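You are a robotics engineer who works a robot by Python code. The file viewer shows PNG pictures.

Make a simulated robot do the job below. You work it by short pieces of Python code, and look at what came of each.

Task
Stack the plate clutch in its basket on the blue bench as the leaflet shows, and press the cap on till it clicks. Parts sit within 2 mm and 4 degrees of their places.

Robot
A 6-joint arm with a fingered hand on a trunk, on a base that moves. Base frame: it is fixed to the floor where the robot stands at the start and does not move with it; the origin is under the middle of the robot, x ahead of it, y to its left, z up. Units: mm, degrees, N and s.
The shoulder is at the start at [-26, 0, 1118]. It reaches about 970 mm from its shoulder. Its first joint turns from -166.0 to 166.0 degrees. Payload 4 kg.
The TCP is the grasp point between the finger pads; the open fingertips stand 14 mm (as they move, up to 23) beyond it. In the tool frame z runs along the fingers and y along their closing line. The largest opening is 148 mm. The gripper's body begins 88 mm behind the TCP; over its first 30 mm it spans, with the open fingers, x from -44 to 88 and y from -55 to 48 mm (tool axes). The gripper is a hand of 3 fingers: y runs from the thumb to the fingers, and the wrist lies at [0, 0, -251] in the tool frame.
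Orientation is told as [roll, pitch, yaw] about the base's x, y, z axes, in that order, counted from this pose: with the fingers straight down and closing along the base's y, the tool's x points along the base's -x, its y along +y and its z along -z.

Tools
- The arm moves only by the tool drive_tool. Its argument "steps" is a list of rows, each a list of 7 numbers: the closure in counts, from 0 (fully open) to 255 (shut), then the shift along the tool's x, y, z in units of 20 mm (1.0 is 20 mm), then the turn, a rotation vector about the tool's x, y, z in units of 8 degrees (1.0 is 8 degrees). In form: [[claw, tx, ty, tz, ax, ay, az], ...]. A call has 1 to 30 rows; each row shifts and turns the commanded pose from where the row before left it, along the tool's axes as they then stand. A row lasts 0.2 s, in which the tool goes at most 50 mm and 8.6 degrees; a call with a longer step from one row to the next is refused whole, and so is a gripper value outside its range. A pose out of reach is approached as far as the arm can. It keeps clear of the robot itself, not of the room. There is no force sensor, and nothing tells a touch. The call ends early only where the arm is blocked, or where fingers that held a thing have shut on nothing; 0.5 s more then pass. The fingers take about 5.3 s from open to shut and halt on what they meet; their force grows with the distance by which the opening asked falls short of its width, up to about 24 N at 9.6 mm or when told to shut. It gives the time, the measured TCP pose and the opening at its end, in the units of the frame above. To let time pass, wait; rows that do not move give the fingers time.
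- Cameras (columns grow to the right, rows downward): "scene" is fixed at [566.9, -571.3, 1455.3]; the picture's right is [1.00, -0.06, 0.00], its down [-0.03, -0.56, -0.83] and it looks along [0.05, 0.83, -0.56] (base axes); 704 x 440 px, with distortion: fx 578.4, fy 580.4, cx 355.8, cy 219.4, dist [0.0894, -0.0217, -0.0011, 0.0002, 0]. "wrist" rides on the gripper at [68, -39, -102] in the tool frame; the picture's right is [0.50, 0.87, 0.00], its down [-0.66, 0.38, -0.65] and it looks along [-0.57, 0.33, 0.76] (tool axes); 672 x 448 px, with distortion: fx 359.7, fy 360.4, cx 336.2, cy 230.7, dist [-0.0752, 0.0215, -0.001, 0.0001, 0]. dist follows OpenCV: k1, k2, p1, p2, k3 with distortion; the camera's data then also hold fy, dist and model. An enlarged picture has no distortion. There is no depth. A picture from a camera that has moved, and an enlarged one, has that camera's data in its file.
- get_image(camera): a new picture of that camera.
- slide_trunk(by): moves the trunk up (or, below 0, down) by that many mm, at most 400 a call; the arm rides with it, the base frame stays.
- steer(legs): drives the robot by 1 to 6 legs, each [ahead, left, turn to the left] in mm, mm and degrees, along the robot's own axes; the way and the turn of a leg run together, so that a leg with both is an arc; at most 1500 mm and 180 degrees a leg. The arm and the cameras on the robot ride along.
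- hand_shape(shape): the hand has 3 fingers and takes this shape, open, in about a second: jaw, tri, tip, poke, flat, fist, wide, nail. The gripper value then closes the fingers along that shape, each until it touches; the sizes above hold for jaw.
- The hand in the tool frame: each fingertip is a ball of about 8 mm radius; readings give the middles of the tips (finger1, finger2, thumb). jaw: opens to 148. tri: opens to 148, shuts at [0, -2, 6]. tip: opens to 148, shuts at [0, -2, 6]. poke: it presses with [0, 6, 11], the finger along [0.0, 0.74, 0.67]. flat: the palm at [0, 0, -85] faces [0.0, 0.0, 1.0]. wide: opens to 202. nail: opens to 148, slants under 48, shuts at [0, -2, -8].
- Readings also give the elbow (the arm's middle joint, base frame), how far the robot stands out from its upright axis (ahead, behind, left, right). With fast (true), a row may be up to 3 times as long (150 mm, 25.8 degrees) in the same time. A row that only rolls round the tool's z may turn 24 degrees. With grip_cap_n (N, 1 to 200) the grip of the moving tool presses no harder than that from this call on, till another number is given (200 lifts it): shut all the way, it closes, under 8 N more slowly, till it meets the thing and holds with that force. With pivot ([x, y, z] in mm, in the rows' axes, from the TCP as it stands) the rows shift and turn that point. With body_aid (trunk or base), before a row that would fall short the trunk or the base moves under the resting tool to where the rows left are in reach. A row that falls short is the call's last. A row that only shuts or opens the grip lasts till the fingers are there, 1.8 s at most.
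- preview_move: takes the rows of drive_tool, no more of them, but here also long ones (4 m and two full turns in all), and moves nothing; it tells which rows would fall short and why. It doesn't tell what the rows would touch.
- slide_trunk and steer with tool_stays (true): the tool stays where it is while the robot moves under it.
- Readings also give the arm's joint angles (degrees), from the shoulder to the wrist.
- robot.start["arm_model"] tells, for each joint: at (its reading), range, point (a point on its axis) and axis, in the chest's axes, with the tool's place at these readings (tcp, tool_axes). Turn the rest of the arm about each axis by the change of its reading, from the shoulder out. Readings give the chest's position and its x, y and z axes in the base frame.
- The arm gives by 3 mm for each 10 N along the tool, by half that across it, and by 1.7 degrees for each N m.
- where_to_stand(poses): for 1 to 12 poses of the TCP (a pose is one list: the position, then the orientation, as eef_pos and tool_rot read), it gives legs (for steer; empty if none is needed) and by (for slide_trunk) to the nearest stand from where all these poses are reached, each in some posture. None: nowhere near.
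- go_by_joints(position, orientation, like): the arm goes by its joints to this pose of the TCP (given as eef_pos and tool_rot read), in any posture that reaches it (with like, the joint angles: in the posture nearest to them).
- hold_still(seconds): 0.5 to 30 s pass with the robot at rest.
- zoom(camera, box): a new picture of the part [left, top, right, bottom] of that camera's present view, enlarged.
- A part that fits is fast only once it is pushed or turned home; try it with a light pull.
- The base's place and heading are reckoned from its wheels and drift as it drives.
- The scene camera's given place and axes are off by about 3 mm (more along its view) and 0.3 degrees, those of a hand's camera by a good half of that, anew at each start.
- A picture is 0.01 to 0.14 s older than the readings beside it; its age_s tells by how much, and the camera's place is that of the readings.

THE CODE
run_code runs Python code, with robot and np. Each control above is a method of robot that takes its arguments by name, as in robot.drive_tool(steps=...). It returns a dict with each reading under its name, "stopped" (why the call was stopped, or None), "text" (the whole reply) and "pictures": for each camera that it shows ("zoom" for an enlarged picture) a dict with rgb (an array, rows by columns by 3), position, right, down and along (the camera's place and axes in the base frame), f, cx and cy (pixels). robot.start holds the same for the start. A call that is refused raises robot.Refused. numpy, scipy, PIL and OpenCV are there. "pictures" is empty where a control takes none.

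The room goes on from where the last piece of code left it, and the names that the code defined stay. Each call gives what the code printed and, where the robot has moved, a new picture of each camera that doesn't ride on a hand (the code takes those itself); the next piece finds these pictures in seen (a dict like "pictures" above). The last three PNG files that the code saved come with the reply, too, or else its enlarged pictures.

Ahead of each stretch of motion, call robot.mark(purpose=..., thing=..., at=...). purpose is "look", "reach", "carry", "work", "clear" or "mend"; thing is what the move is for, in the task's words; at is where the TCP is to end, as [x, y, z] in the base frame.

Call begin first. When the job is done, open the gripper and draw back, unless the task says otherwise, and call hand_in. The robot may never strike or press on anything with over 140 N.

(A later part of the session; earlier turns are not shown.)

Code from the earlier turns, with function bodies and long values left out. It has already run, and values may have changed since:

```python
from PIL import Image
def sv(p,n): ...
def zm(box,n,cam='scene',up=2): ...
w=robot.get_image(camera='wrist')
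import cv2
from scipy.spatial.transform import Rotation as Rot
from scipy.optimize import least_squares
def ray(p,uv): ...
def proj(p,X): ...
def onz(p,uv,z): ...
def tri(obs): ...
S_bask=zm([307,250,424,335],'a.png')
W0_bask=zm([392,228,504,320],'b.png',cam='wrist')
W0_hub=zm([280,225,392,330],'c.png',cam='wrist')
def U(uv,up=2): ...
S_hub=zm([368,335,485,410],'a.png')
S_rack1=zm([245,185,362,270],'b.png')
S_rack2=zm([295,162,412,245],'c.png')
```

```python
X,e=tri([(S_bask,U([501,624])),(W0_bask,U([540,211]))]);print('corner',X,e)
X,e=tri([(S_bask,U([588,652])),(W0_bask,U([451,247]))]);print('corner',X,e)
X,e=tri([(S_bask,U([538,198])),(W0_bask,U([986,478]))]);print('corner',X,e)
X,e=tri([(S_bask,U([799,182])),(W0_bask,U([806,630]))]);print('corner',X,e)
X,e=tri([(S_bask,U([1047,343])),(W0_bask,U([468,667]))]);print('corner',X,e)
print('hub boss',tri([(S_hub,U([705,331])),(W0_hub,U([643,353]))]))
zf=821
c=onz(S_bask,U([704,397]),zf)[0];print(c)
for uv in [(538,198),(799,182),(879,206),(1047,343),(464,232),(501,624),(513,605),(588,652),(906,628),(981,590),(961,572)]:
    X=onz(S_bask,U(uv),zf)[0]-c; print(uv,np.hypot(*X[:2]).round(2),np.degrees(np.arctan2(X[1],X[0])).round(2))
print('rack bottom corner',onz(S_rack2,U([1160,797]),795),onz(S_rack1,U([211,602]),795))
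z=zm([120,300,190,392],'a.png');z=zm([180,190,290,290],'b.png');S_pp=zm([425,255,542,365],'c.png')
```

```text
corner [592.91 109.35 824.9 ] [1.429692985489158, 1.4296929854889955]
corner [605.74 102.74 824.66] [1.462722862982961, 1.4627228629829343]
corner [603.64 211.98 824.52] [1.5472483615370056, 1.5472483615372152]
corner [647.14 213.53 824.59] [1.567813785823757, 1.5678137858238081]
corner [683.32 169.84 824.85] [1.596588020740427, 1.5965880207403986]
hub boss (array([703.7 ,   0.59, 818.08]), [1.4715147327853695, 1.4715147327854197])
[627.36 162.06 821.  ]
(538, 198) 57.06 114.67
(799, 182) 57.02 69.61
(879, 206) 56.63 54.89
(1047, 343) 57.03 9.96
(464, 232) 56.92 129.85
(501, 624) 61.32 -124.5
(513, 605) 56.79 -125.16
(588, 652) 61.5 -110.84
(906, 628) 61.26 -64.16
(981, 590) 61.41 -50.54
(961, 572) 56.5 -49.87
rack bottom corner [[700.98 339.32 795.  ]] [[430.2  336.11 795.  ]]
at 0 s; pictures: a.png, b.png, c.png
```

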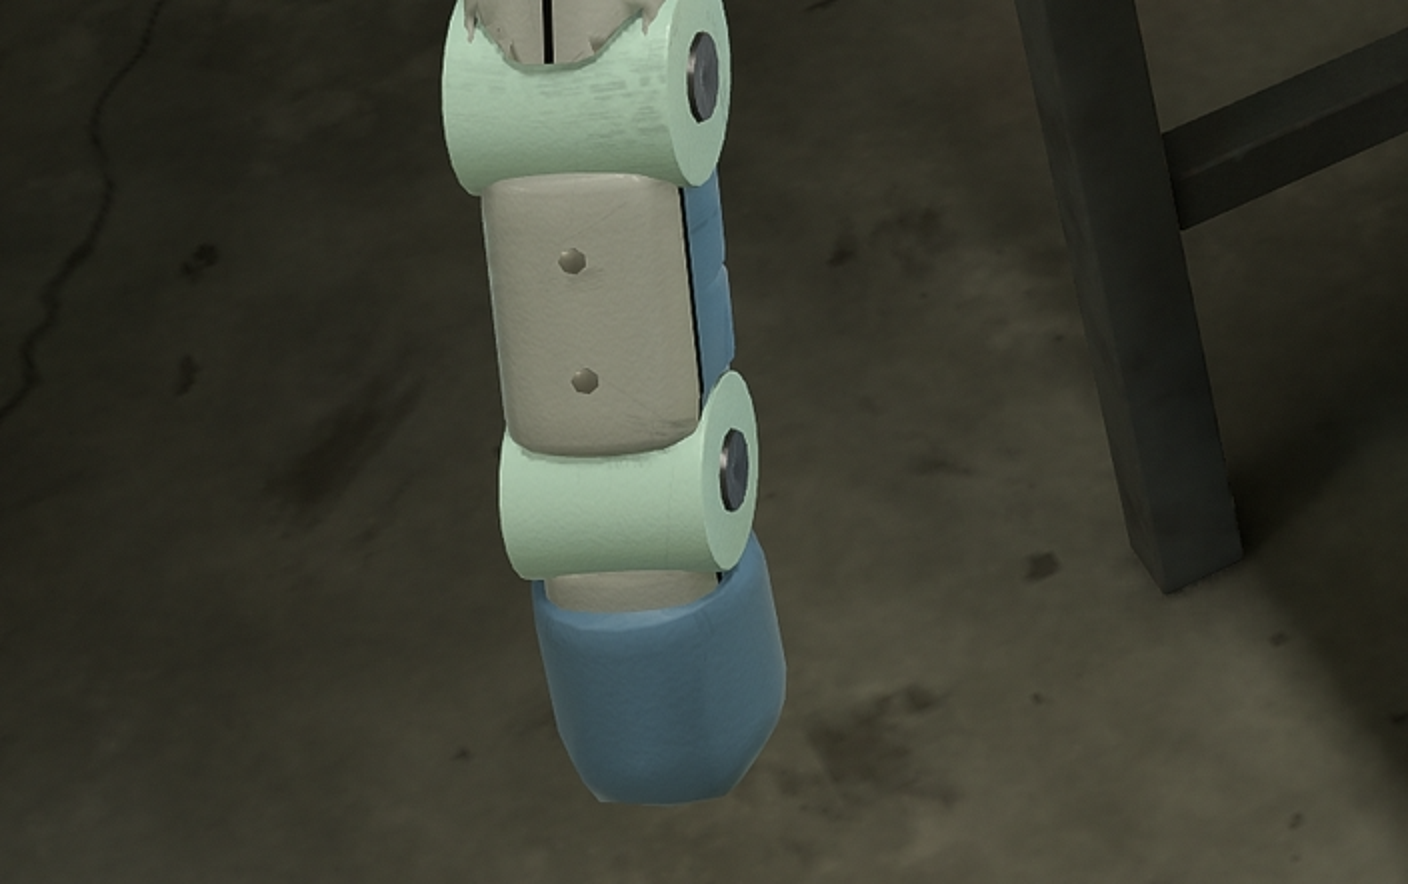

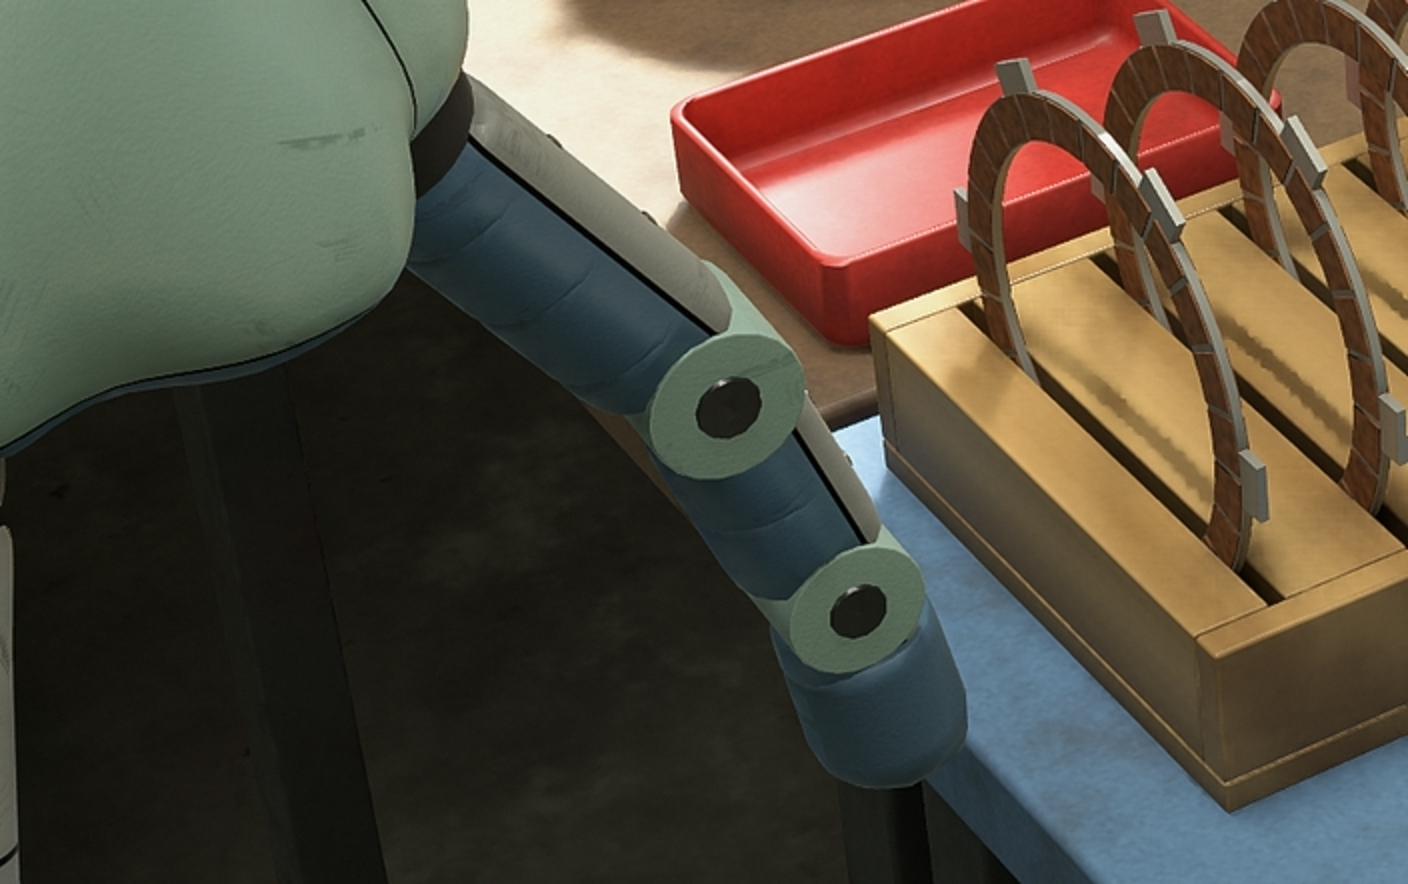

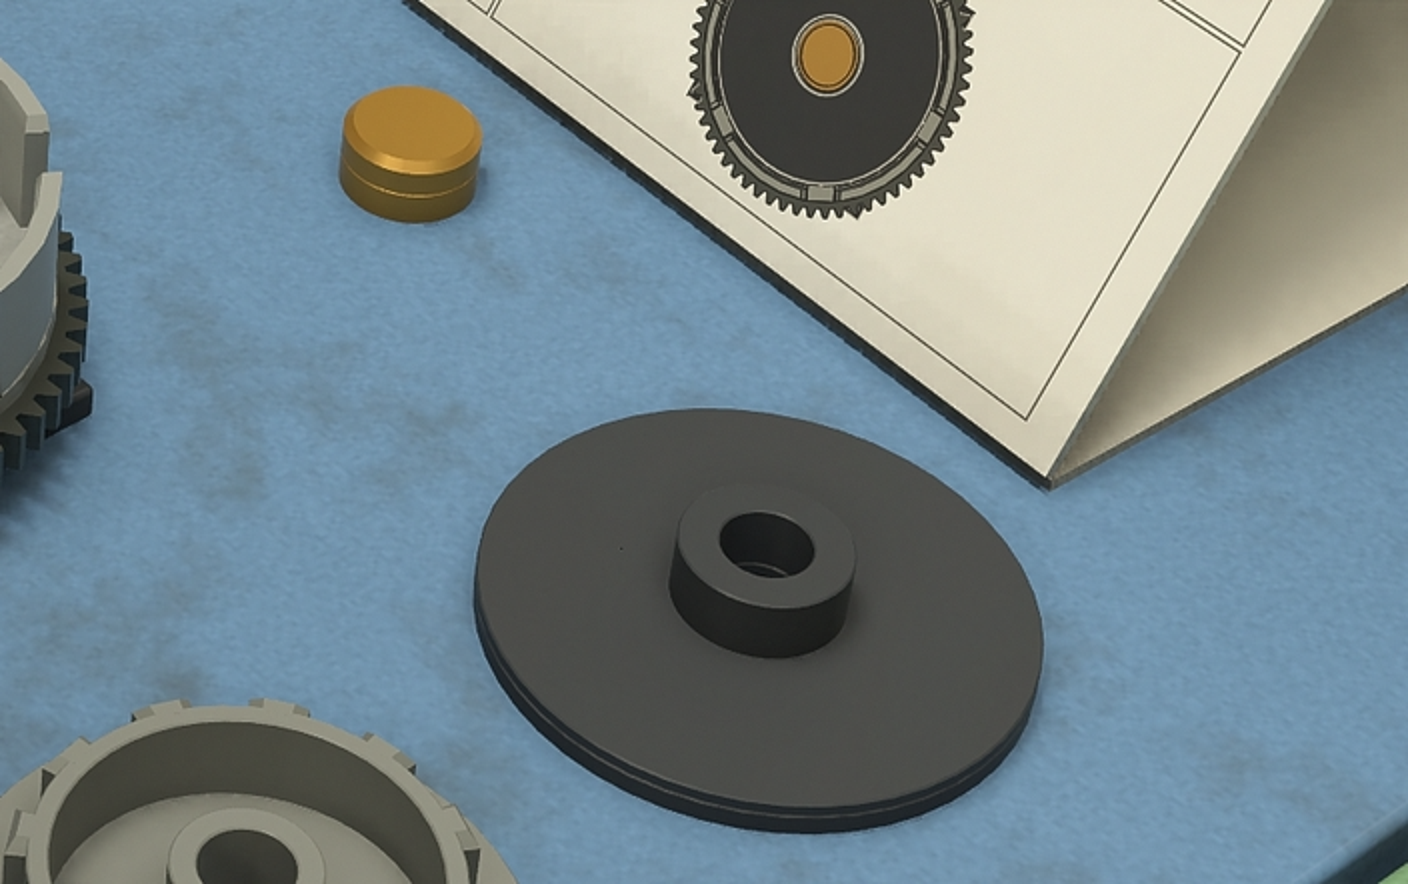

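```python
from scipy.ndimage import map_coordinates, gaussian_filter
def arc(r,z,a0=0,a1=360,n=None):
    n=n or max(3,int(abs(a1-a0)/360*max(24,r*2.5)))
    a=np.radians(np.linspace(a0,a1,n)); return np.c_[r*np.cos(a),r*np.sin(a),np.full(n,z)],np.c_[-np.sin(a),np.cos(a),np.zeros(n)]
def seg(A,B,n=6,m=0.15):
    A=np.array(A,float);B=np.array(B,float);t=np.linspace(m,1-m,n)[:,None];return A+t*(B-A),np.tile((B-A)/np.linalg.norm(B-A),(n,1))
def cat(L): return np.vstack([l[0] for l in L]),np.vstack([l[1] for l in L])
def Rz(a): return Rot.from_euler('z',a,degrees=True).as_matrix()
def Rx(a): return Rot.from_euler('x',a,degrees=True).as_matrix()
def Ry(a): return Rot.from_euler('y',a,degrees=True).as_matrix()
def find_edges(p,P,T,k,thr=2.0):
    if '_g' not in p: p['_g']=gaussian_filter(p['rgb'].astype(float),(0.7,0.7,0))
    uv=proj(p,P); t=proj(p,P+0.05*T)-uv; t/=np.linalg.norm(t,axis=1,keepdims=True)+1e-12
    nn=np.c_[-t[:,1],t[:,0]]
    s=np.arange(-k-1,k+1.01,0.25)
    pts=uv[:,None,:]+s[None,:,None]*nn[:,None,:]
    prof=np.stack([map_coordinates(p['_g'][:,:,c],[pts[...,1],pts[...,0]],order=1,mode='nearest') for c in range(3)],-1)
    g=np.linalg.norm(prof[:,8:]-prof[:,:-8],axis=2)/2/1.732; s2=s[4:-4]
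    gw=g*np.exp(-0.5*(s2/(k*0.9))**2)
    i=np.argmax(gw,1); 
    ar=np.arange(len(i))
    for _ in range(4):
        i=np.clip(i,1,len(s2)-2); i=i+(g[ar,i+1]>g[ar,i])*1-((g[ar,i-1]>g[ar,i])&(g[ar,i+1]<=g[ar,i]))*1
    ok=(i>0)&(i<len(s2)-1); i=np.clip(i,1,len(s2)-2)
    a,b,c=g[ar,i-1],g[ar,i],g[ar,i+1]; off=np.clip(0.5*(a-c)/(a-2*b+c-1e-9),-1,1)
    H,W=p['rgb'].shape[:2]
    ok&=(b>thr)&(uv[:,0]>3)&(uv[:,0]<W-4)&(uv[:,1]>3)&(uv[:,1]<H-4)
    if 'mask' in p: ok&=p['mask'][np.clip(uv[:,1].round().astype(int),0,H-1),np.clip(uv[:,0].round().astype(int),0,W-1)]>0
    return uv+(s2[i]+off*0.25)[:,None]*nn,nn,ok
def fit(views,par,free,ks=(6,4,2.5,1.5,1.5),verbose=True,thr=2.0):
    # views: list of (picture, model(par)->(P,T))
    par=dict(par)
    for k in ks:
        E=[find_edges(p,*m(par),k,thr) for p,m in views]
        def res(x):
            q=dict(par);q.update(zip(free,x))
            return np.concatenate([((proj(p,m(q)[0])-e)*n).sum(1)[ok] for (p,m),(e,n,ok) in zip(views,E)])
        s=least_squares(res,[par[f] for f in free],loss='cauchy',f_scale=max(0.4,k/4))
        par.update(zip(free,map(float,s.x)))
    r=s.fun
    if verbose: print('n',len(r),'med',np.median(abs(r)).round(2),'inl',(abs(r)<0.7).mean().round(2),{f:round(par[f],2) for f in free})
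    return par
def show(p,P,n,up=2,col=(255,0,0)):
    im=cv2.resize(p['rgb'],None,fx=up,fy=up,interpolation=cv2.INTER_CUBIC)
    Ps=P if isinstance(P,list) else [P]
    for Pk,cl in zip(Ps,[col,(0,255,0),(0,255,255),(255,255,0)]*5):
        for u,v in (proj(p,Pk)+0.5)*up-0.5:
            if abs(u)<1e4 and abs(v)<1e4: cv2.circle(im,(int(round(u*16)),int(round(v*16))),24,cl,-1,cv2.LINE_AA,4)
    Image.fromarray(im).save(n)
def pol(r,a,z): return np.array([r*np.cos(np.radians(a)),r*np.sin(np.radians(a)),z])
def basket_model(caz,floor=True):
    def m(q):
        L=[]
        for k in range(6):
            a=q['phi']+60*k; a_n=2.3+60*k
            hi=np.degrees(np.arcsin(q['w']/2/q['ri']));ho=np.degrees(np.arcsin(q['wo']/2/q['ro']))
            L+= [arc(q['ri'],q['h'],a+12,a+48,10),arc(q['ro'],q['h'],a+12,a+48,10)]
            facing=np.cos(np.radians(a_n+30-caz))
            if floor and facing<-0.3: L.append(arc(q['ri'],0,a+10,a+50,10))
            if facing>0.3: L.append(arc(q['ro'],0,a+10,a+50,10))
            for s in (1,-1):
                f_out=np.cos(np.radians(a_n+s*8-caz))>0; f_side=np.cos(np.radians(a_n-s*90-caz))>0
                if abs(np.cos(np.radians(a_n-caz)))<0.35: continue
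                if f_out or f_side: L.append(seg(pol(q['ro'],a+s*ho,0),pol(q['ro'],a+s*ho,q['h']-3),8,0.1))
                if (not f_out or f_side) and floor: L.append(seg(pol(q['ri'],a+s*hi,0),pol(q['ri'],a+s*hi,q['h']-3),8,0.1))
        for s in (1,-1): L.append(seg(pol(q['rs'],caz+s*89,0 if floor else 28),pol(q['rs'],caz+s*89,q['hs']-2),14,0.05))
        if floor: L.append(arc(q['rs'],0,caz-80,caz+80,12))
        L.append(arc(q['rs'],q['hs']-q['ch'],caz-80,caz+80,12)); L.append(arc(q['rs']-q['ch'],q['hs'],caz-60,caz+60,10));L.append(arc(q['rs']-q['ch'],q['hs'],caz+160,caz+200,5))
        P,T=cat(L); R=Rx(q.get('rx',0))@Ry(q.get('ry',0)); return P@R.T+[q['x'],q['y'],q['z']],T@R.T
    return m
def azto(p,c): d=p['position']-np.array(c); return np.degrees(np.arctan2(d[1],d[0]))
c=onz(S_bask,U([704,397]),824.7)[0]
B0=dict(x=c[0],y=c[1],z=824.7,phi=2.3,ri=56.5,ro=61,w=14.5,wo=14.5,h=28,rs=8.5,hs=52,ch=1.5)
mS=basket_model(azto(S_bask,c))
BS=fit([(S_bask,mS)],B0,['x','y','h','hs'],ks=(8,5))
BS=fit([(S_bask,mS)],BS,['x','y','phi','ri','ro','w','wo','h','rs','hs','ch'],ks=(4,2.5,1.5,1.5))
show(S_bask,mS(BS)[0],'a.png')
mW=basket_model(azto(W0_bask,c))
BW=dict(BS);cc=onz(W0_bask,U([722,713]),824.7+BS['hs'])[0];BW.update(x=cc[0],y=cc[1])
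BW=fit([(W0_bask,mW)],BW,['x','y','z'],ks=(8,5,3))
BW2=fit([(W0_bask,mW)],BW,['x','y','phi','ri','ro','w','wo','h','rs','hs','ch'],ks=(2.5,1.5,1.5))
show(W0_bask,mW(BW2)[0],'b.png')
```

```text
n 325 med 0.57 inl 0.58 {'x': 626.75, 'y': 156.88, 'h': 29.14, 'hs': 52.31}
n 294 med 0.22 inl 0.93 {'x': 626.74, 'y': 156.94, 'phi': 2.41, 'ri': 57.04, 'ro': 61.23, 'w': 13.56, 'wo': 14.37, 'h': 28.97, 'rs': 8.46, 'hs': 52.22, 'ch': 1.52}
n 298 med 0.28 inl 0.76 {'x': 626.86, 'y': 159.75, 'z': 826.26}
n 272 med 0.2 inl 0.94 {'x': 626.9, 'y': 159.81, 'phi': 2.62, 'ri': 57.12, 'ro': 61.29, 'w': 14.15, 'wo': 14.33, 'h': 28.89, 'rs': 8.47, 'hs': 52.11, 'ch': 1.52}
at 0 s; pictures: a.png, b.png
```

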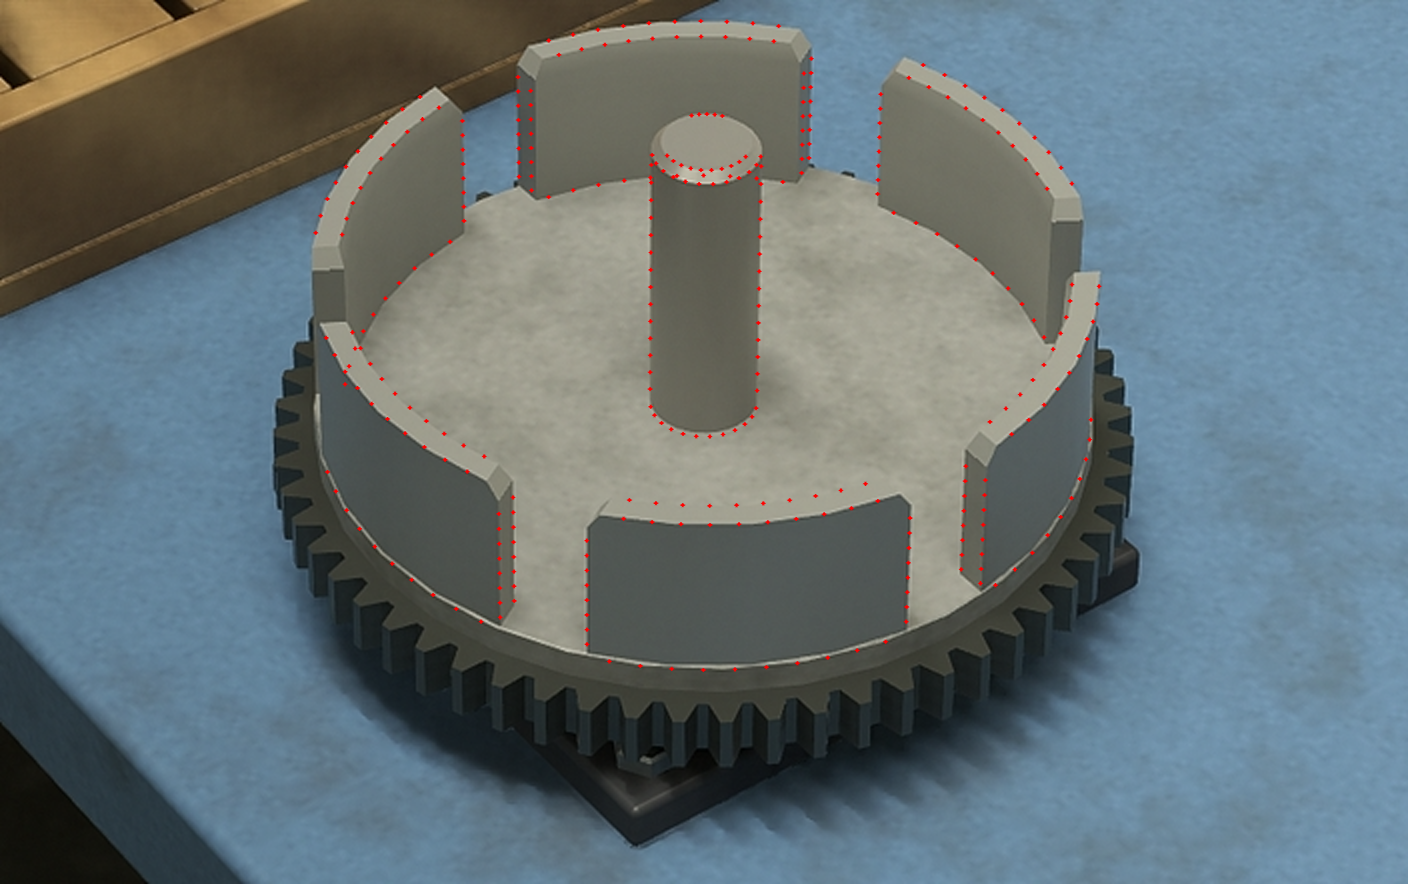

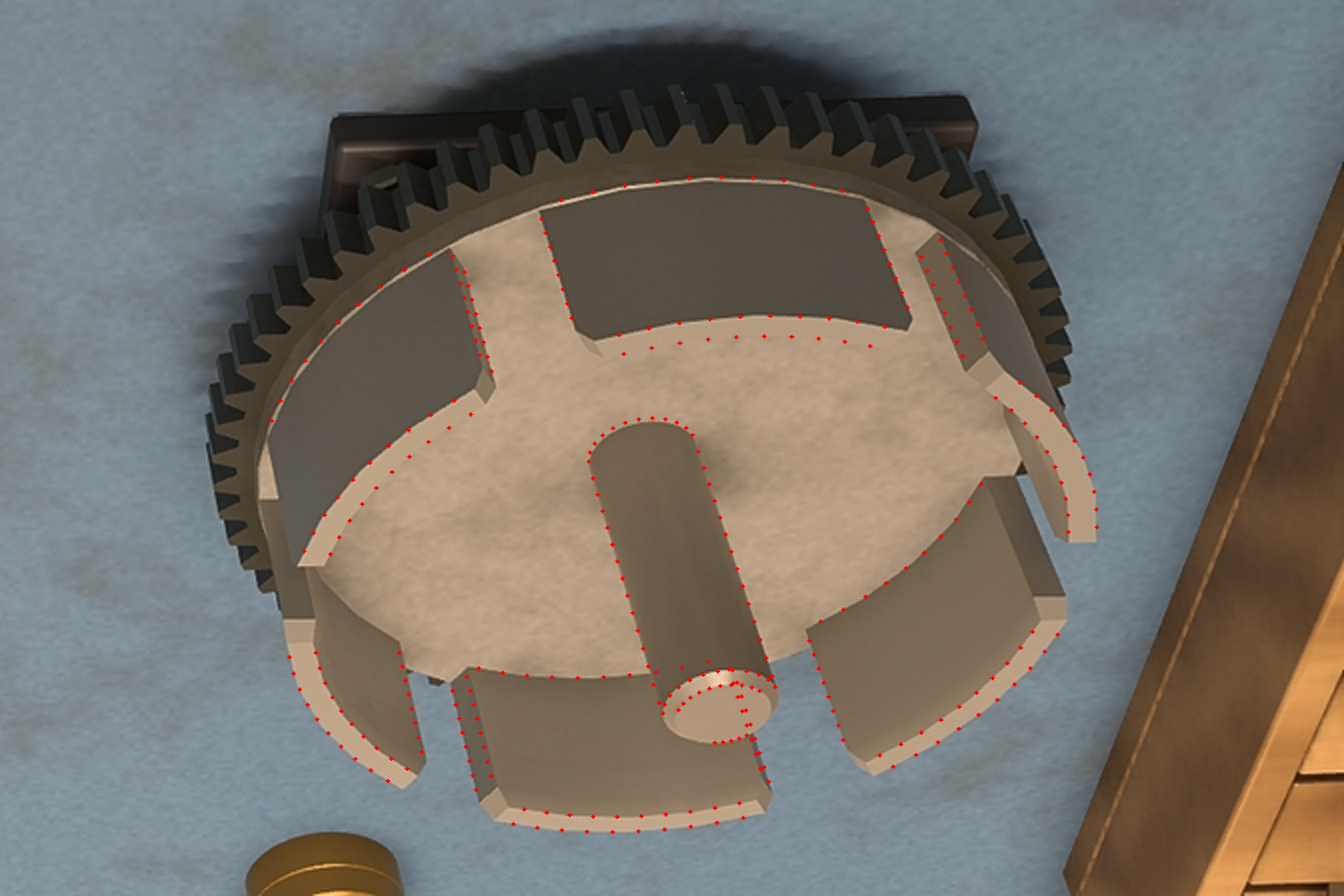

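```python
def hub_model(caz,phi0,full=True):
    def m(q):
        L=[arc(q['rb'],q['hb'],0,355,30),arc(q['rB'],q['hb'],caz-85,caz+85,16),arc(q['rdi'],q['h'],caz+95,caz+265,40)]
        if full:
            L+=[arc(q['rB'],q['tf'],caz-70,caz+70,14),arc(q['rdi'],q['tf'],caz+125,caz+235,24),arc(q['rf'],q['tf'],caz-100,caz+100,50),arc(q['rf'],0,caz-60,caz+60,30)]
        for k in range(12):
            a=q['phi']+30*k; an=phi0+30*k; R=Rz(a); f=np.cos(np.radians(an-caz)); f2=np.cos(np.radians(an+15-caz))
            if abs(f2)>0.4: L.append(arc(q['rdo'],q['h'],a+11,a+19,4))
            if f>0.5:
                zb=q['tf'] if full else q['h']-q['ch']-5
                for s in (1,-1): L.append(seg(R@[q['rt'],s*q['wt']/2,zb],R@[q['rt'],s*q['wt']/2,q['h']-q['ch']],6))
                L.append(seg(R@[q['rt'],q['wt']/2,q['h']-q['ch']],R@[q['rt'],-q['wt']/2,q['h']-q['ch']],5))
                if full: L.append(seg(R@[q['rt'],q['wt']/2,q['tf']],R@[q['rt'],-q['wt']/2,q['tf']],5))
        P,T=cat(L); R=Rx(q.get('rx',0))@Ry(q.get('ry',0)); return P@R.T+[q['x'],q['y'],q['z']],T@R.T
    return m
c=onz(S_hub,U([705,331]),818)[0]
for uv,z in [((690,722),798),((595,704),798),((785,721),798),((875,699),798),((745,821),795),((745,803),798),((1139,500),798),((252,430),798),((998,350),818),((413,320),818),((680,117),818),((740,589),818),((820,345),818),((780,338),818)]:
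    X=onz(S_hub,U(uv),z)[0]-c; print(uv,np.hypot(*X[:2]).round(2),np.degrees(np.arctan2(X[1],X[0])).round(2))
H0=dict(x=c[0],y=c[1],z=795,rb=9,rB=14,hb=23,h=23,rdi=35.5,rdo=39.5,rt=43.5,wt=12,ch=2.5,tf=3,rf=55,phi=-114)
mH=hub_model(azto(S_hub,c),-114)
show(S_hub,mH(H0)[0],'a.png')
# rack
A=onz(S_rack2,U([1160,797]),795)[0]
for h in (30,34,38,42): print(h,onz(S_rack2,U([1168,622]),795+h)[0]-A, onz(S_rack1,U([598,826]),795+h)[0], onz(S_rack1,U([189,424]),795+h)[0])
```

```text
(690, 722) 42.36 -99.75
(595, 704) 42.45 -115.0
(785, 721) 42.47 -84.6
(875, 699) 42.53 -69.15
(745, 821) 53.89 -92.62
(745, 803) 53.72 -92.82
(1139, 500) 53.95 -12.85
(252, 430) 54.12 174.23
(998, 350) 35.17 -8.36
(413, 320) 35.26 173.7
(680, 117) 35.11 85.88
(740, 589) 39.3 -93.3
(820, 345) 13.84 -12.67
(780, 338) 9.02 -10.52
30 [ 1.79 12.66 30.  ] [506.24 227.32 825.  ] [427.87 350.62 825.  ]
34 [ 0.93  6.8  34.  ] [506.63 222.25 829.  ] [428.75 344.77 829.  ]
38 [ 0.06  0.94 38.  ] [507.01 217.19 833.  ] [429.64 338.91 833.  ]
42 [-0.8  -4.92 42.  ] [507.4  212.12 837.  ] [430.52 333.06 837.  ]
at 0 s; pictures: a.png
```

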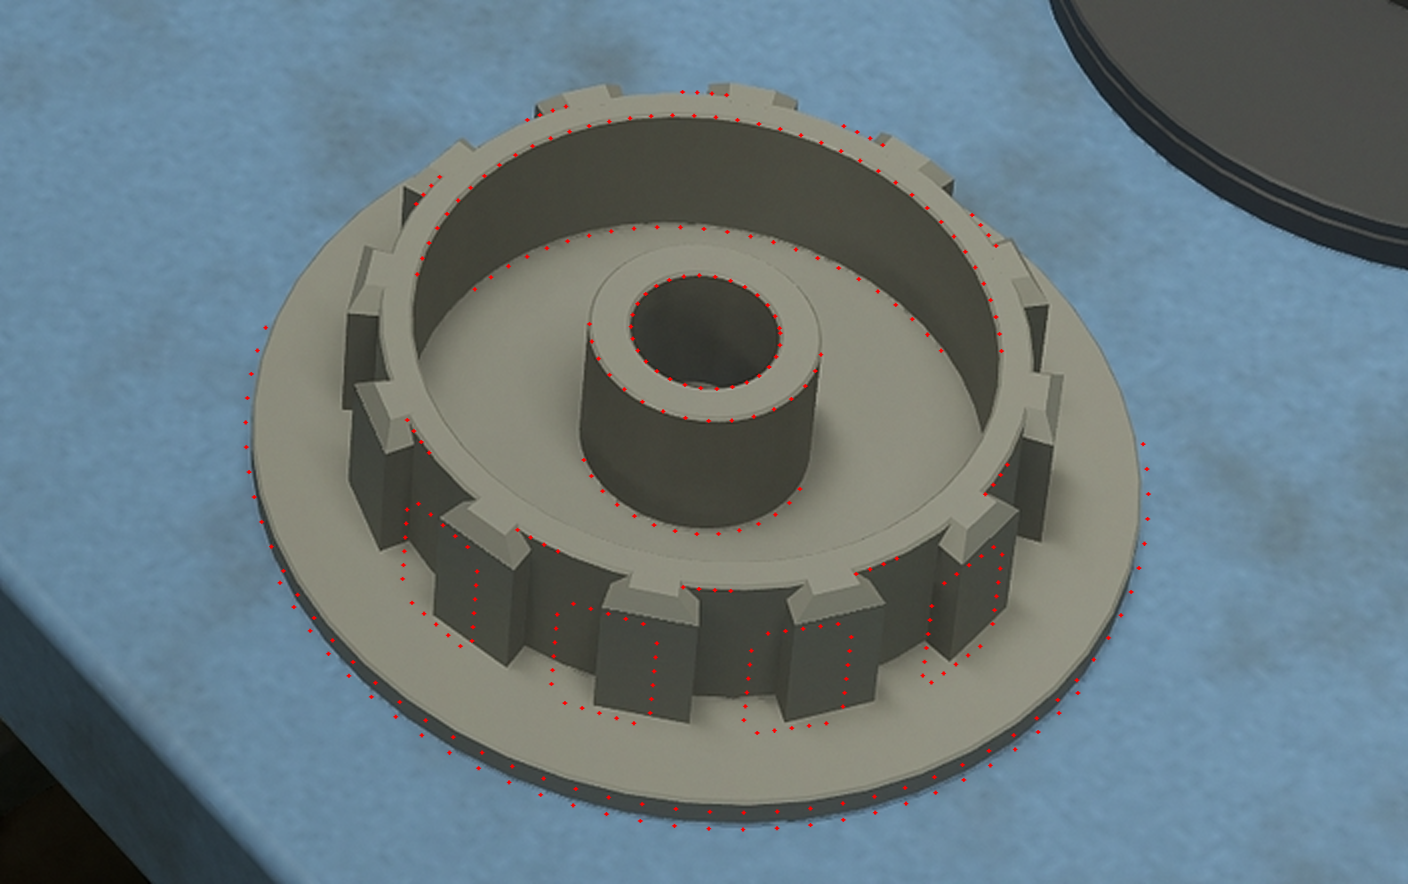

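```python
H0.update(phi=-107.1,rt=42.7,wt=11.4,rf=54.1,tf=3.7,z=795)
mH=hub_model(azto(S_hub,c),-107.1)
HS=fit([(S_hub,mH)],H0,['x','y','phi','rb','rB','hb','h','rdi','rdo','rt','wt','ch','tf','rf'],ks=(4,3,2,1.5))
show(S_hub,mH(HS)[0],'a.png')
cc=onz(W0_hub,U([643,353]),795+HS['hb'])[0]
mHW=hub_model(azto(W0_hub,c),-107.1)
HW=fit([(W0_hub,mHW)],dict(HS,x=cc[0],y=cc[1]),['x','y','z','phi'])
zt=833.6
c1=onz(S_rack1,U([598,826]),zt)[0];c2=onz(S_rack2,U([1168,622]),zt)[0];c3=onz(S_rack1,U([189,424]),zt)[0]
print(c1,c2,c3,np.degrees(np.arctan2(*(c2-c1)[1::-1])),np.degrees(np.arctan2(*(c3-c1)[1::-1])),np.linalg.norm(c2-c1),np.linalg.norm(c3-c1))
ra=np.degrees(np.arctan2(*(c2-c1)[1::-1])); Rr=Rz(ra)
for p,uvs in ((S_rack1,[(658,765),(680,756),(821,696),(842,687),(976,631),(996,623),(1130,566),(1150,558),(1279,503),(1294,497),(293,414),(315,405)]),(S_rack2,[(764,758),(778,752),(908,696),(921,691),(1052,636),(1064,631)])):
    for uv in uvs: print(uv,Rr.T@(onz(p,U(uv),zt)[0]-c1))
S0=robot.start['pictures']['scene']
for uv in [(268,287),(410,438)]: print('edge',Rr.T@(onz(S0,uv,795)[0]))
print('basket',Rr.T@[BS['x'],BS['y'],0],'hub',Rr.T@[HS['x'],HS['y'],0],'rack c1',Rr.T@c1)
print('leaflet foot',Rr.T@onz(S_pp,U([1048,490]),795)[0],Rr.T@onz(S_rack2,U([944,422]),795)[0])
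```

```text
n 317 med 0.17 inl 0.94 {'x': 703.0, 'y': -0.79, 'phi': -107.56, 'rb': 9.01, 'rB': 14.0, 'hb': 22.49, 'h': 22.47, 'rdi': 35.34, 'rdo': 39.3, 'rt': 42.93, 'wt': 11.39, 'ch': 1.94, 'tf': 3.43, 'rf': 54.48}
n 306 med 0.18 inl 0.95 {'x': 703.95, 'y': 1.26, 'z': 797.15, 'phi': -107.3}
[507.07 216.43 833.6 ] [700.91 339.38 833.6 ] [429.77 338.04 833.6 ] 32.385655218282025 122.44100950031854 229.5480451817326 144.098585436384
(658, 765) [16.54  8.24  0.  ]
(680, 756) [20.8   8.18  0.  ]
(821, 696) [48.91  8.36  0.  ]
(842, 687) [53.17  8.4   0.  ]
(976, 631) [80.54  8.34  0.  ]
(996, 623) [84.63  8.24  0.  ]
(1130, 566) [112.99   8.41   0.  ]
(1150, 558) [117.2    8.31   0.  ]
(1279, 503) [145.36   8.51   0.  ]
(1294, 497) [148.61   8.44   0.  ]
(293, 414) [ 16.66 135.9    0.  ]
(315, 405) [ 21.29 136.12   0.  ]
(764, 758) [146.03   8.42   0.  ]
(778, 752) [149.07   8.45   0.  ]
(908, 696) [177.71   8.79   0.  ]
(921, 691) [180.5    8.68   0.  ]
(1052, 636) [209.92   8.68   0.  ]
(1064, 631) [212.65   8.67   0.  ]
edge [499.57 -73.57 795.  ]
edge [ 506.18 -444.84  795.  ]
basket [ 613.32 -203.17    0.  ] hub [ 593.23 -377.21    0.  ] rack c1 [544.12 -88.83 833.6 ]
leaflet foot [ 806.01 -382.69  795.  ] [819.82  36.   795.  ]
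at 0 s; pictures: a.png
```

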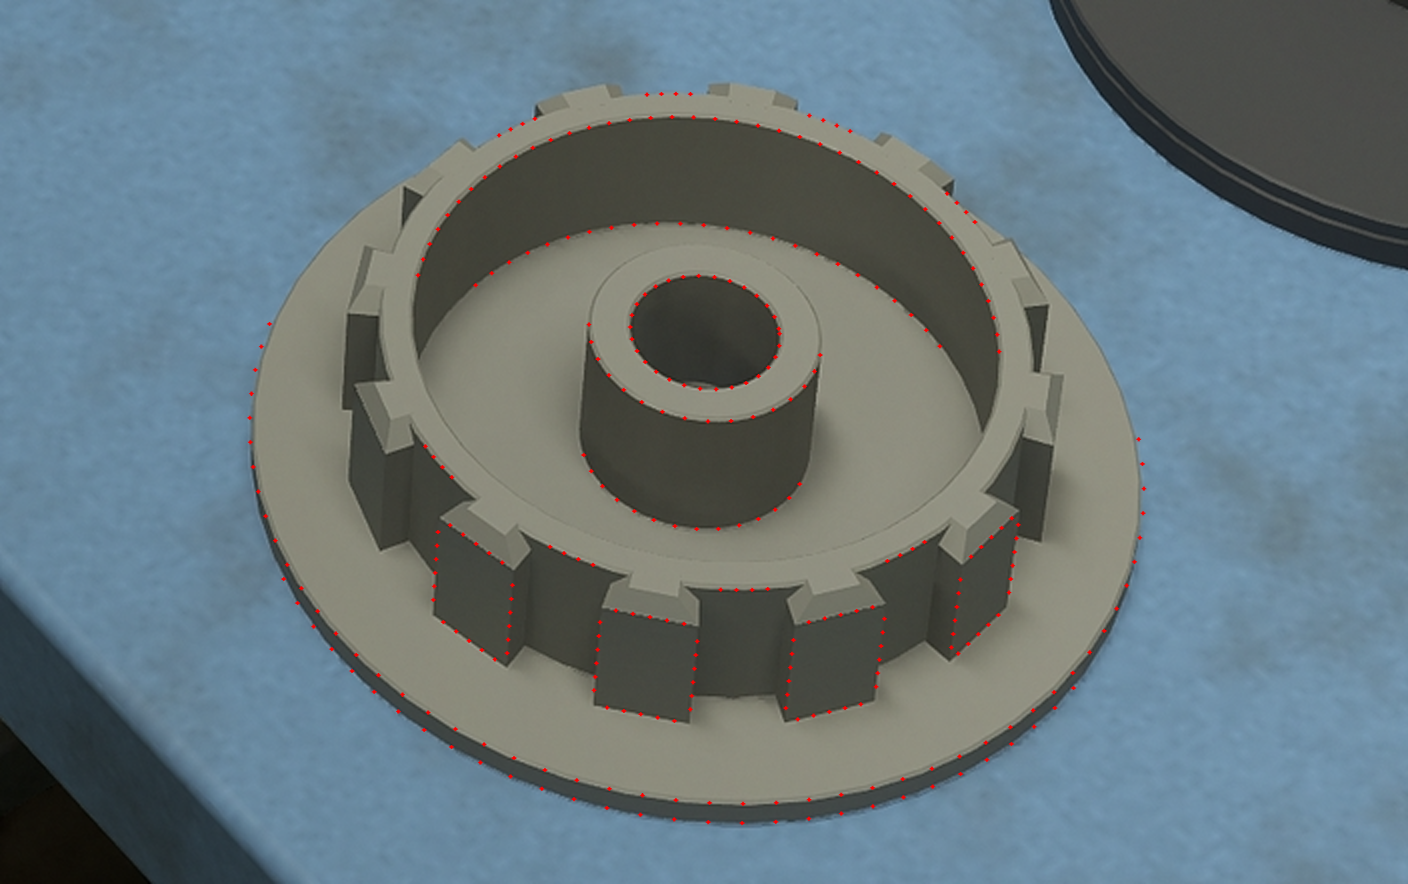

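```python
nv=Rr[:,0];tv=Rr[:,1];Zv=np.array([0,0,1.])
Rring0=np.c_[Zv,-tv,nv]
def onplane(p,uv,P0,N):
    d=ray(p,uv);t=((P0-p['position'])@N)/(d@N);return p['position']+d*t[:,None]
def circfit(Q):
    A=np.c_[2*Q,np.ones(len(Q))];s=np.linalg.lstsq(A,(Q**2).sum(1),rcond=None)[0];return s[:2],np.sqrt(s[2]+s[:2]@s[:2])
P0=c1+nv*17.2+tv*72
def rp(p,uvs,P0): return ((onplane(p,U(uvs),P0,nv)-P0)@Rring0)[:,:2]
Q=rp(S_rack1,[(305,262),(325,180),(430,185),(568,400),(612,530),(618,722),(335,440)],P0);cF,r=circfit(Q);print('F outer',cF,r)
print('F inner',circfit(rp(S_rack1,[(335,300),(380,217),(450,255),(545,395),(583,520),(583,682),(355,440)],P0)))
print('tabs',rp(S_rack1,[(337,126),(363,124),(640,598),(645,666),(624,582),(508,258),(545,323)],P0)-cF)
P0=c1+nv*210.3+tv*72
Q=rp(S_rack2,[(671,260),(700,135),(780,95),(900,170),(990,330),(1022,470),(1006,598),(690,370)],P0);cS,r=circfit(Q);print('S outer',cS,r)
Q=rp(S_rack2,[(848,168),(853,190),(872,208),(880,200),(922,252),(920,270),(937,298),(947,295),(975,365),(965,374),(976,410),(988,415),(995,490),(975,487),(977,520),(987,532)],P0)-cS
print(np.c_[np.hypot(*Q.T),np.degrees(np.arctan2(Q[:,1],Q[:,0]))])
```

```text
F outer [25.56  0.18] 54.8147444838158
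F inner (array([25.35,  0.47]), np.float64(44.671997723291916))
tabs [[ 50.2  -35.35]
 [ 55.66 -25.28]
 [  6.79  60.19]
 [ -7.16  60.27]
 [  7.04  55.11]
 [ 54.24  23.43]
 [ 47.4   34.55]]
S outer [22.24 -0.32] 53.826658989434534
[[ 44.67   1.34]
 [ 40.93   3.66]
 [ 40.67  11.8 ]
 [ 43.86  14.03]
 [ 44.31  31.47]
 [ 40.73  33.81]
 [ 41.24  42.28]
 [ 44.66  43.24]
 [ 44.94  60.4 ]
 [ 40.93  62.47]
 [ 41.8   71.75]
 [ 45.31  72.26]
 [ 45.75  90.88]
 [ 40.12  94.4 ]
 [ 41.97 103.39]
 [ 45.09 103.75]]
at 0 s; pictures: none, as the robot has not moved
```

```python
FD=dict(ro=54.5,ri=44.6,t=3.0,rtab=60.3,wtab=13.4,ttab=3.0)
SD=dict(ro=54.3,ri=44.5,t=1.8,rtip=40.4,wtip=6.2,wroot=9.5)
def ring_edges(kind,q,cam):
    # cam: camera place in the ring frame (fixed for a fit); features at angle 0 mod pitch
    sg=np.sign(cam[2]);L=[];t=q['t']
    def facing(pt,nrm): 
        d=cam-pt;return d@nrm/np.linalg.norm(d)
    if kind=='F':
        for k in range(6):
            a=60*k
            for a0 in (a+10,a+24,a+38):
                am=a0+6;fo=facing(pol(54.5,am,0),pol(1,am,0))
                L.append(arc(q['ro'],sg*t/2*(-1 if fo>0 else 1),a0,a0+12,5))
            for a0 in (a,a+15,a+30,a+45):
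                am=a0+6;fi=facing(pol(44.5,am,0),-pol(1,am,0))
                L.append(arc(q['ri'],sg*t/2*(-1 if fi>0 else 1),a0,a0+12,5))
            R=Rz(a);w=q['wtab']/2;tt=q['ttab']
            fo=facing(pol(60,a,0),pol(1,a,0))
            for zz in ([1,-1] if fo>0.3 else [1] if fo<0 else [-1]): L.append(seg(R@[q['rtab'],-w,zz*sg*tt/2],R@[q['rtab'],w,zz*sg*tt/2],6))
            for s in (1,-1):
                fs=facing(R@[57,s*6.5,0],R@[0,s,0])
                for zz in ([1,-1] if fs>0.3 else [1] if fs<0 else [-1]): L.append(seg(R@[55.2,s*w,zz*sg*tt/2],R@[q['rtab'],s*w,zz*sg*tt/2],6))
    else:
        for k in range(12):
            a=30*k;R=Rz(a)
            for a0 in (a,a+15):
                am=a0+6;fo=facing(pol(54.5,am,0),pol(1,am,0))
                L.append(arc(q['ro'],sg*t/2*(-1 if fo>0 else 1),a0,a0+12,5))
            fi=facing(pol(44.5,a+15,0),-pol(1,a+15,0))
            L.append(arc(q['ri'],sg*t/2*(-1 if fi>0 else 1),a+10,a+20,5))
            zz=-1 if facing(pol(40.4,a,0),-pol(1,a,0))>0 else 1
            L.append(seg(R@[q['rtip'],-q['wtip']/2,zz*sg*t/2],R@[q['rtip'],q['wtip']/2,zz*sg*t/2],4,0.25))
            for s in (1,-1):
                zz=-1 if facing(R@[42,s*4,0],R@[-0.4,s*0.92,0])>0 else 1
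                L.append(seg(R@[q['rtip'],s*q['wtip']/2,zz*sg*t/2],R@[44.2,s*q['wroot']/2,zz*sg*t/2],4,0.25))
    return cat(L)
def ring_pose(q,R0,C0): return R0@Rx(q['a'])@Ry(q['b'])@Rz(q['phi']),C0+R0@[q['x'],q['y'],q['z']]
def ring_model(kind,p,q0,R0,C0,keep=None):
    R,C=ring_pose(q0,R0,C0);cam=R.T@(p['position']-C)
    P,T=ring_edges(kind,q0,cam); sel=np.ones(len(P),bool) if keep is None else keep(P@R.T+C)
    def m(q):
        R,C=ring_pose(q,R0,C0);P,T=ring_edges(kind,q,cam);return P[sel]@R.T+C,T[sel]@R.T
    return m
def occl(p,P,others):
    ok=np.ones(len(P),bool)
    for C,N in others:
        d=P-p['position'];t=((C-p['position'])@N)/(d@N);X=p['position']+d*t[:,None];r=np.linalg.norm(X-C,axis=1)
        ok&=~((t<0.995)&(t>0)&(r>40)&(r<59))
    return ok
slotx=[18.7+32.1*k for k in range(7)]
RC=[c1+nv*slotx[k]+tv*72+Zv*(25.4 if k<4 else 22.2) for k in range(7)]
RQ=[];PP=[[],[]]
for k in range(7):
    kind='F' if k<4 else 'S'; p=S_rack1 if k<3 else S_rack2
    q=dict(FD if k<4 else SD,x=0,y=0,z=0,a=0,b=0,phi=30 if k<4 else 7.5)
    m=ring_model(kind,p,q,Rring0,RC[k],lambda P:(P[:,2]>zt+2)&occl(p,P,[(RC[j],nv) for j in range(k)]))
    q=fit([(p,m)],q,['x','y','b','phi'],ks=(5,3),verbose=False)
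    q=fit([(p,m)],q,['x','y','b','phi','ro','ri','t']+(['rtab','wtab','ttab'] if k<4 else ['rtip','wtip','wroot']),ks=(3,2,1.5))
    RQ.append(q);PP[k>=3].append(m(q)[0])
show(S_rack1,PP[0],'a.png');show(S_rack2,PP[1],'b.png')
```

```text
n 237 med 0.16 inl 0.93 {'x': -0.89, 'y': -0.7, 'b': -0.07, 'phi': 29.83, 'ro': 55.07, 'ri': 44.9, 't': 2.6, 'rtab': 61.47, 'wtab': 13.17, 'ttab': 2.1}
n 210 med 0.16 inl 0.94 {'x': -0.86, 'y': -0.68, 'b': -0.08, 'phi': 29.83, 'ro': 55.09, 'ri': 44.91, 't': 2.58, 'rtab': 61.46, 'wtab': 13.18, 'ttab': 2.14}
n 210 med 0.17 inl 0.92 {'x': -0.81, 'y': -0.62, 'b': -0.08, 'phi': 29.83, 'ro': 55.08, 'ri': 44.87, 't': 2.57, 'rtab': 61.37, 'wtab': 13.17, 'ttab': 2.12}
n 214 med 0.16 inl 0.94 {'x': -0.84, 'y': -0.6, 'b': -0.07, 'phi': 29.86, 'ro': 55.08, 'ri': 44.87, 't': 2.53, 'rtab': 61.36, 'wtab': 13.12, 'ttab': 2.14}
n 168 med 0.15 inl 0.95 {'x': -0.16, 'y': -0.58, 'b': -0.07, 'phi': 7.38, 'ro': 54.29, 'ri': 44.32, 't': 1.7, 'rtip': 40.29, 'wtip': 5.59, 'wroot': 7.8}
n 166 med 0.16 inl 0.92 {'x': -0.12, 'y': -0.56, 'b': -0.06, 'phi': 7.34, 'ro': 54.25, 'ri': 44.37, 't': 1.76, 'rtip': 40.35, 'wtip': 5.62, 'wroot': 7.75}
n 172 med 0.15 inl 0.98 {'x': -0.11, 'y': -0.54, 'b': -0.05, 'phi': 7.38, 'ro': 54.35, 'ri': 44.21, 't': 1.56, 'rtip': 40.25, 'wtip': 5.51, 'wroot': 8.02}
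at 0 s; pictures: a.png, b.png
```

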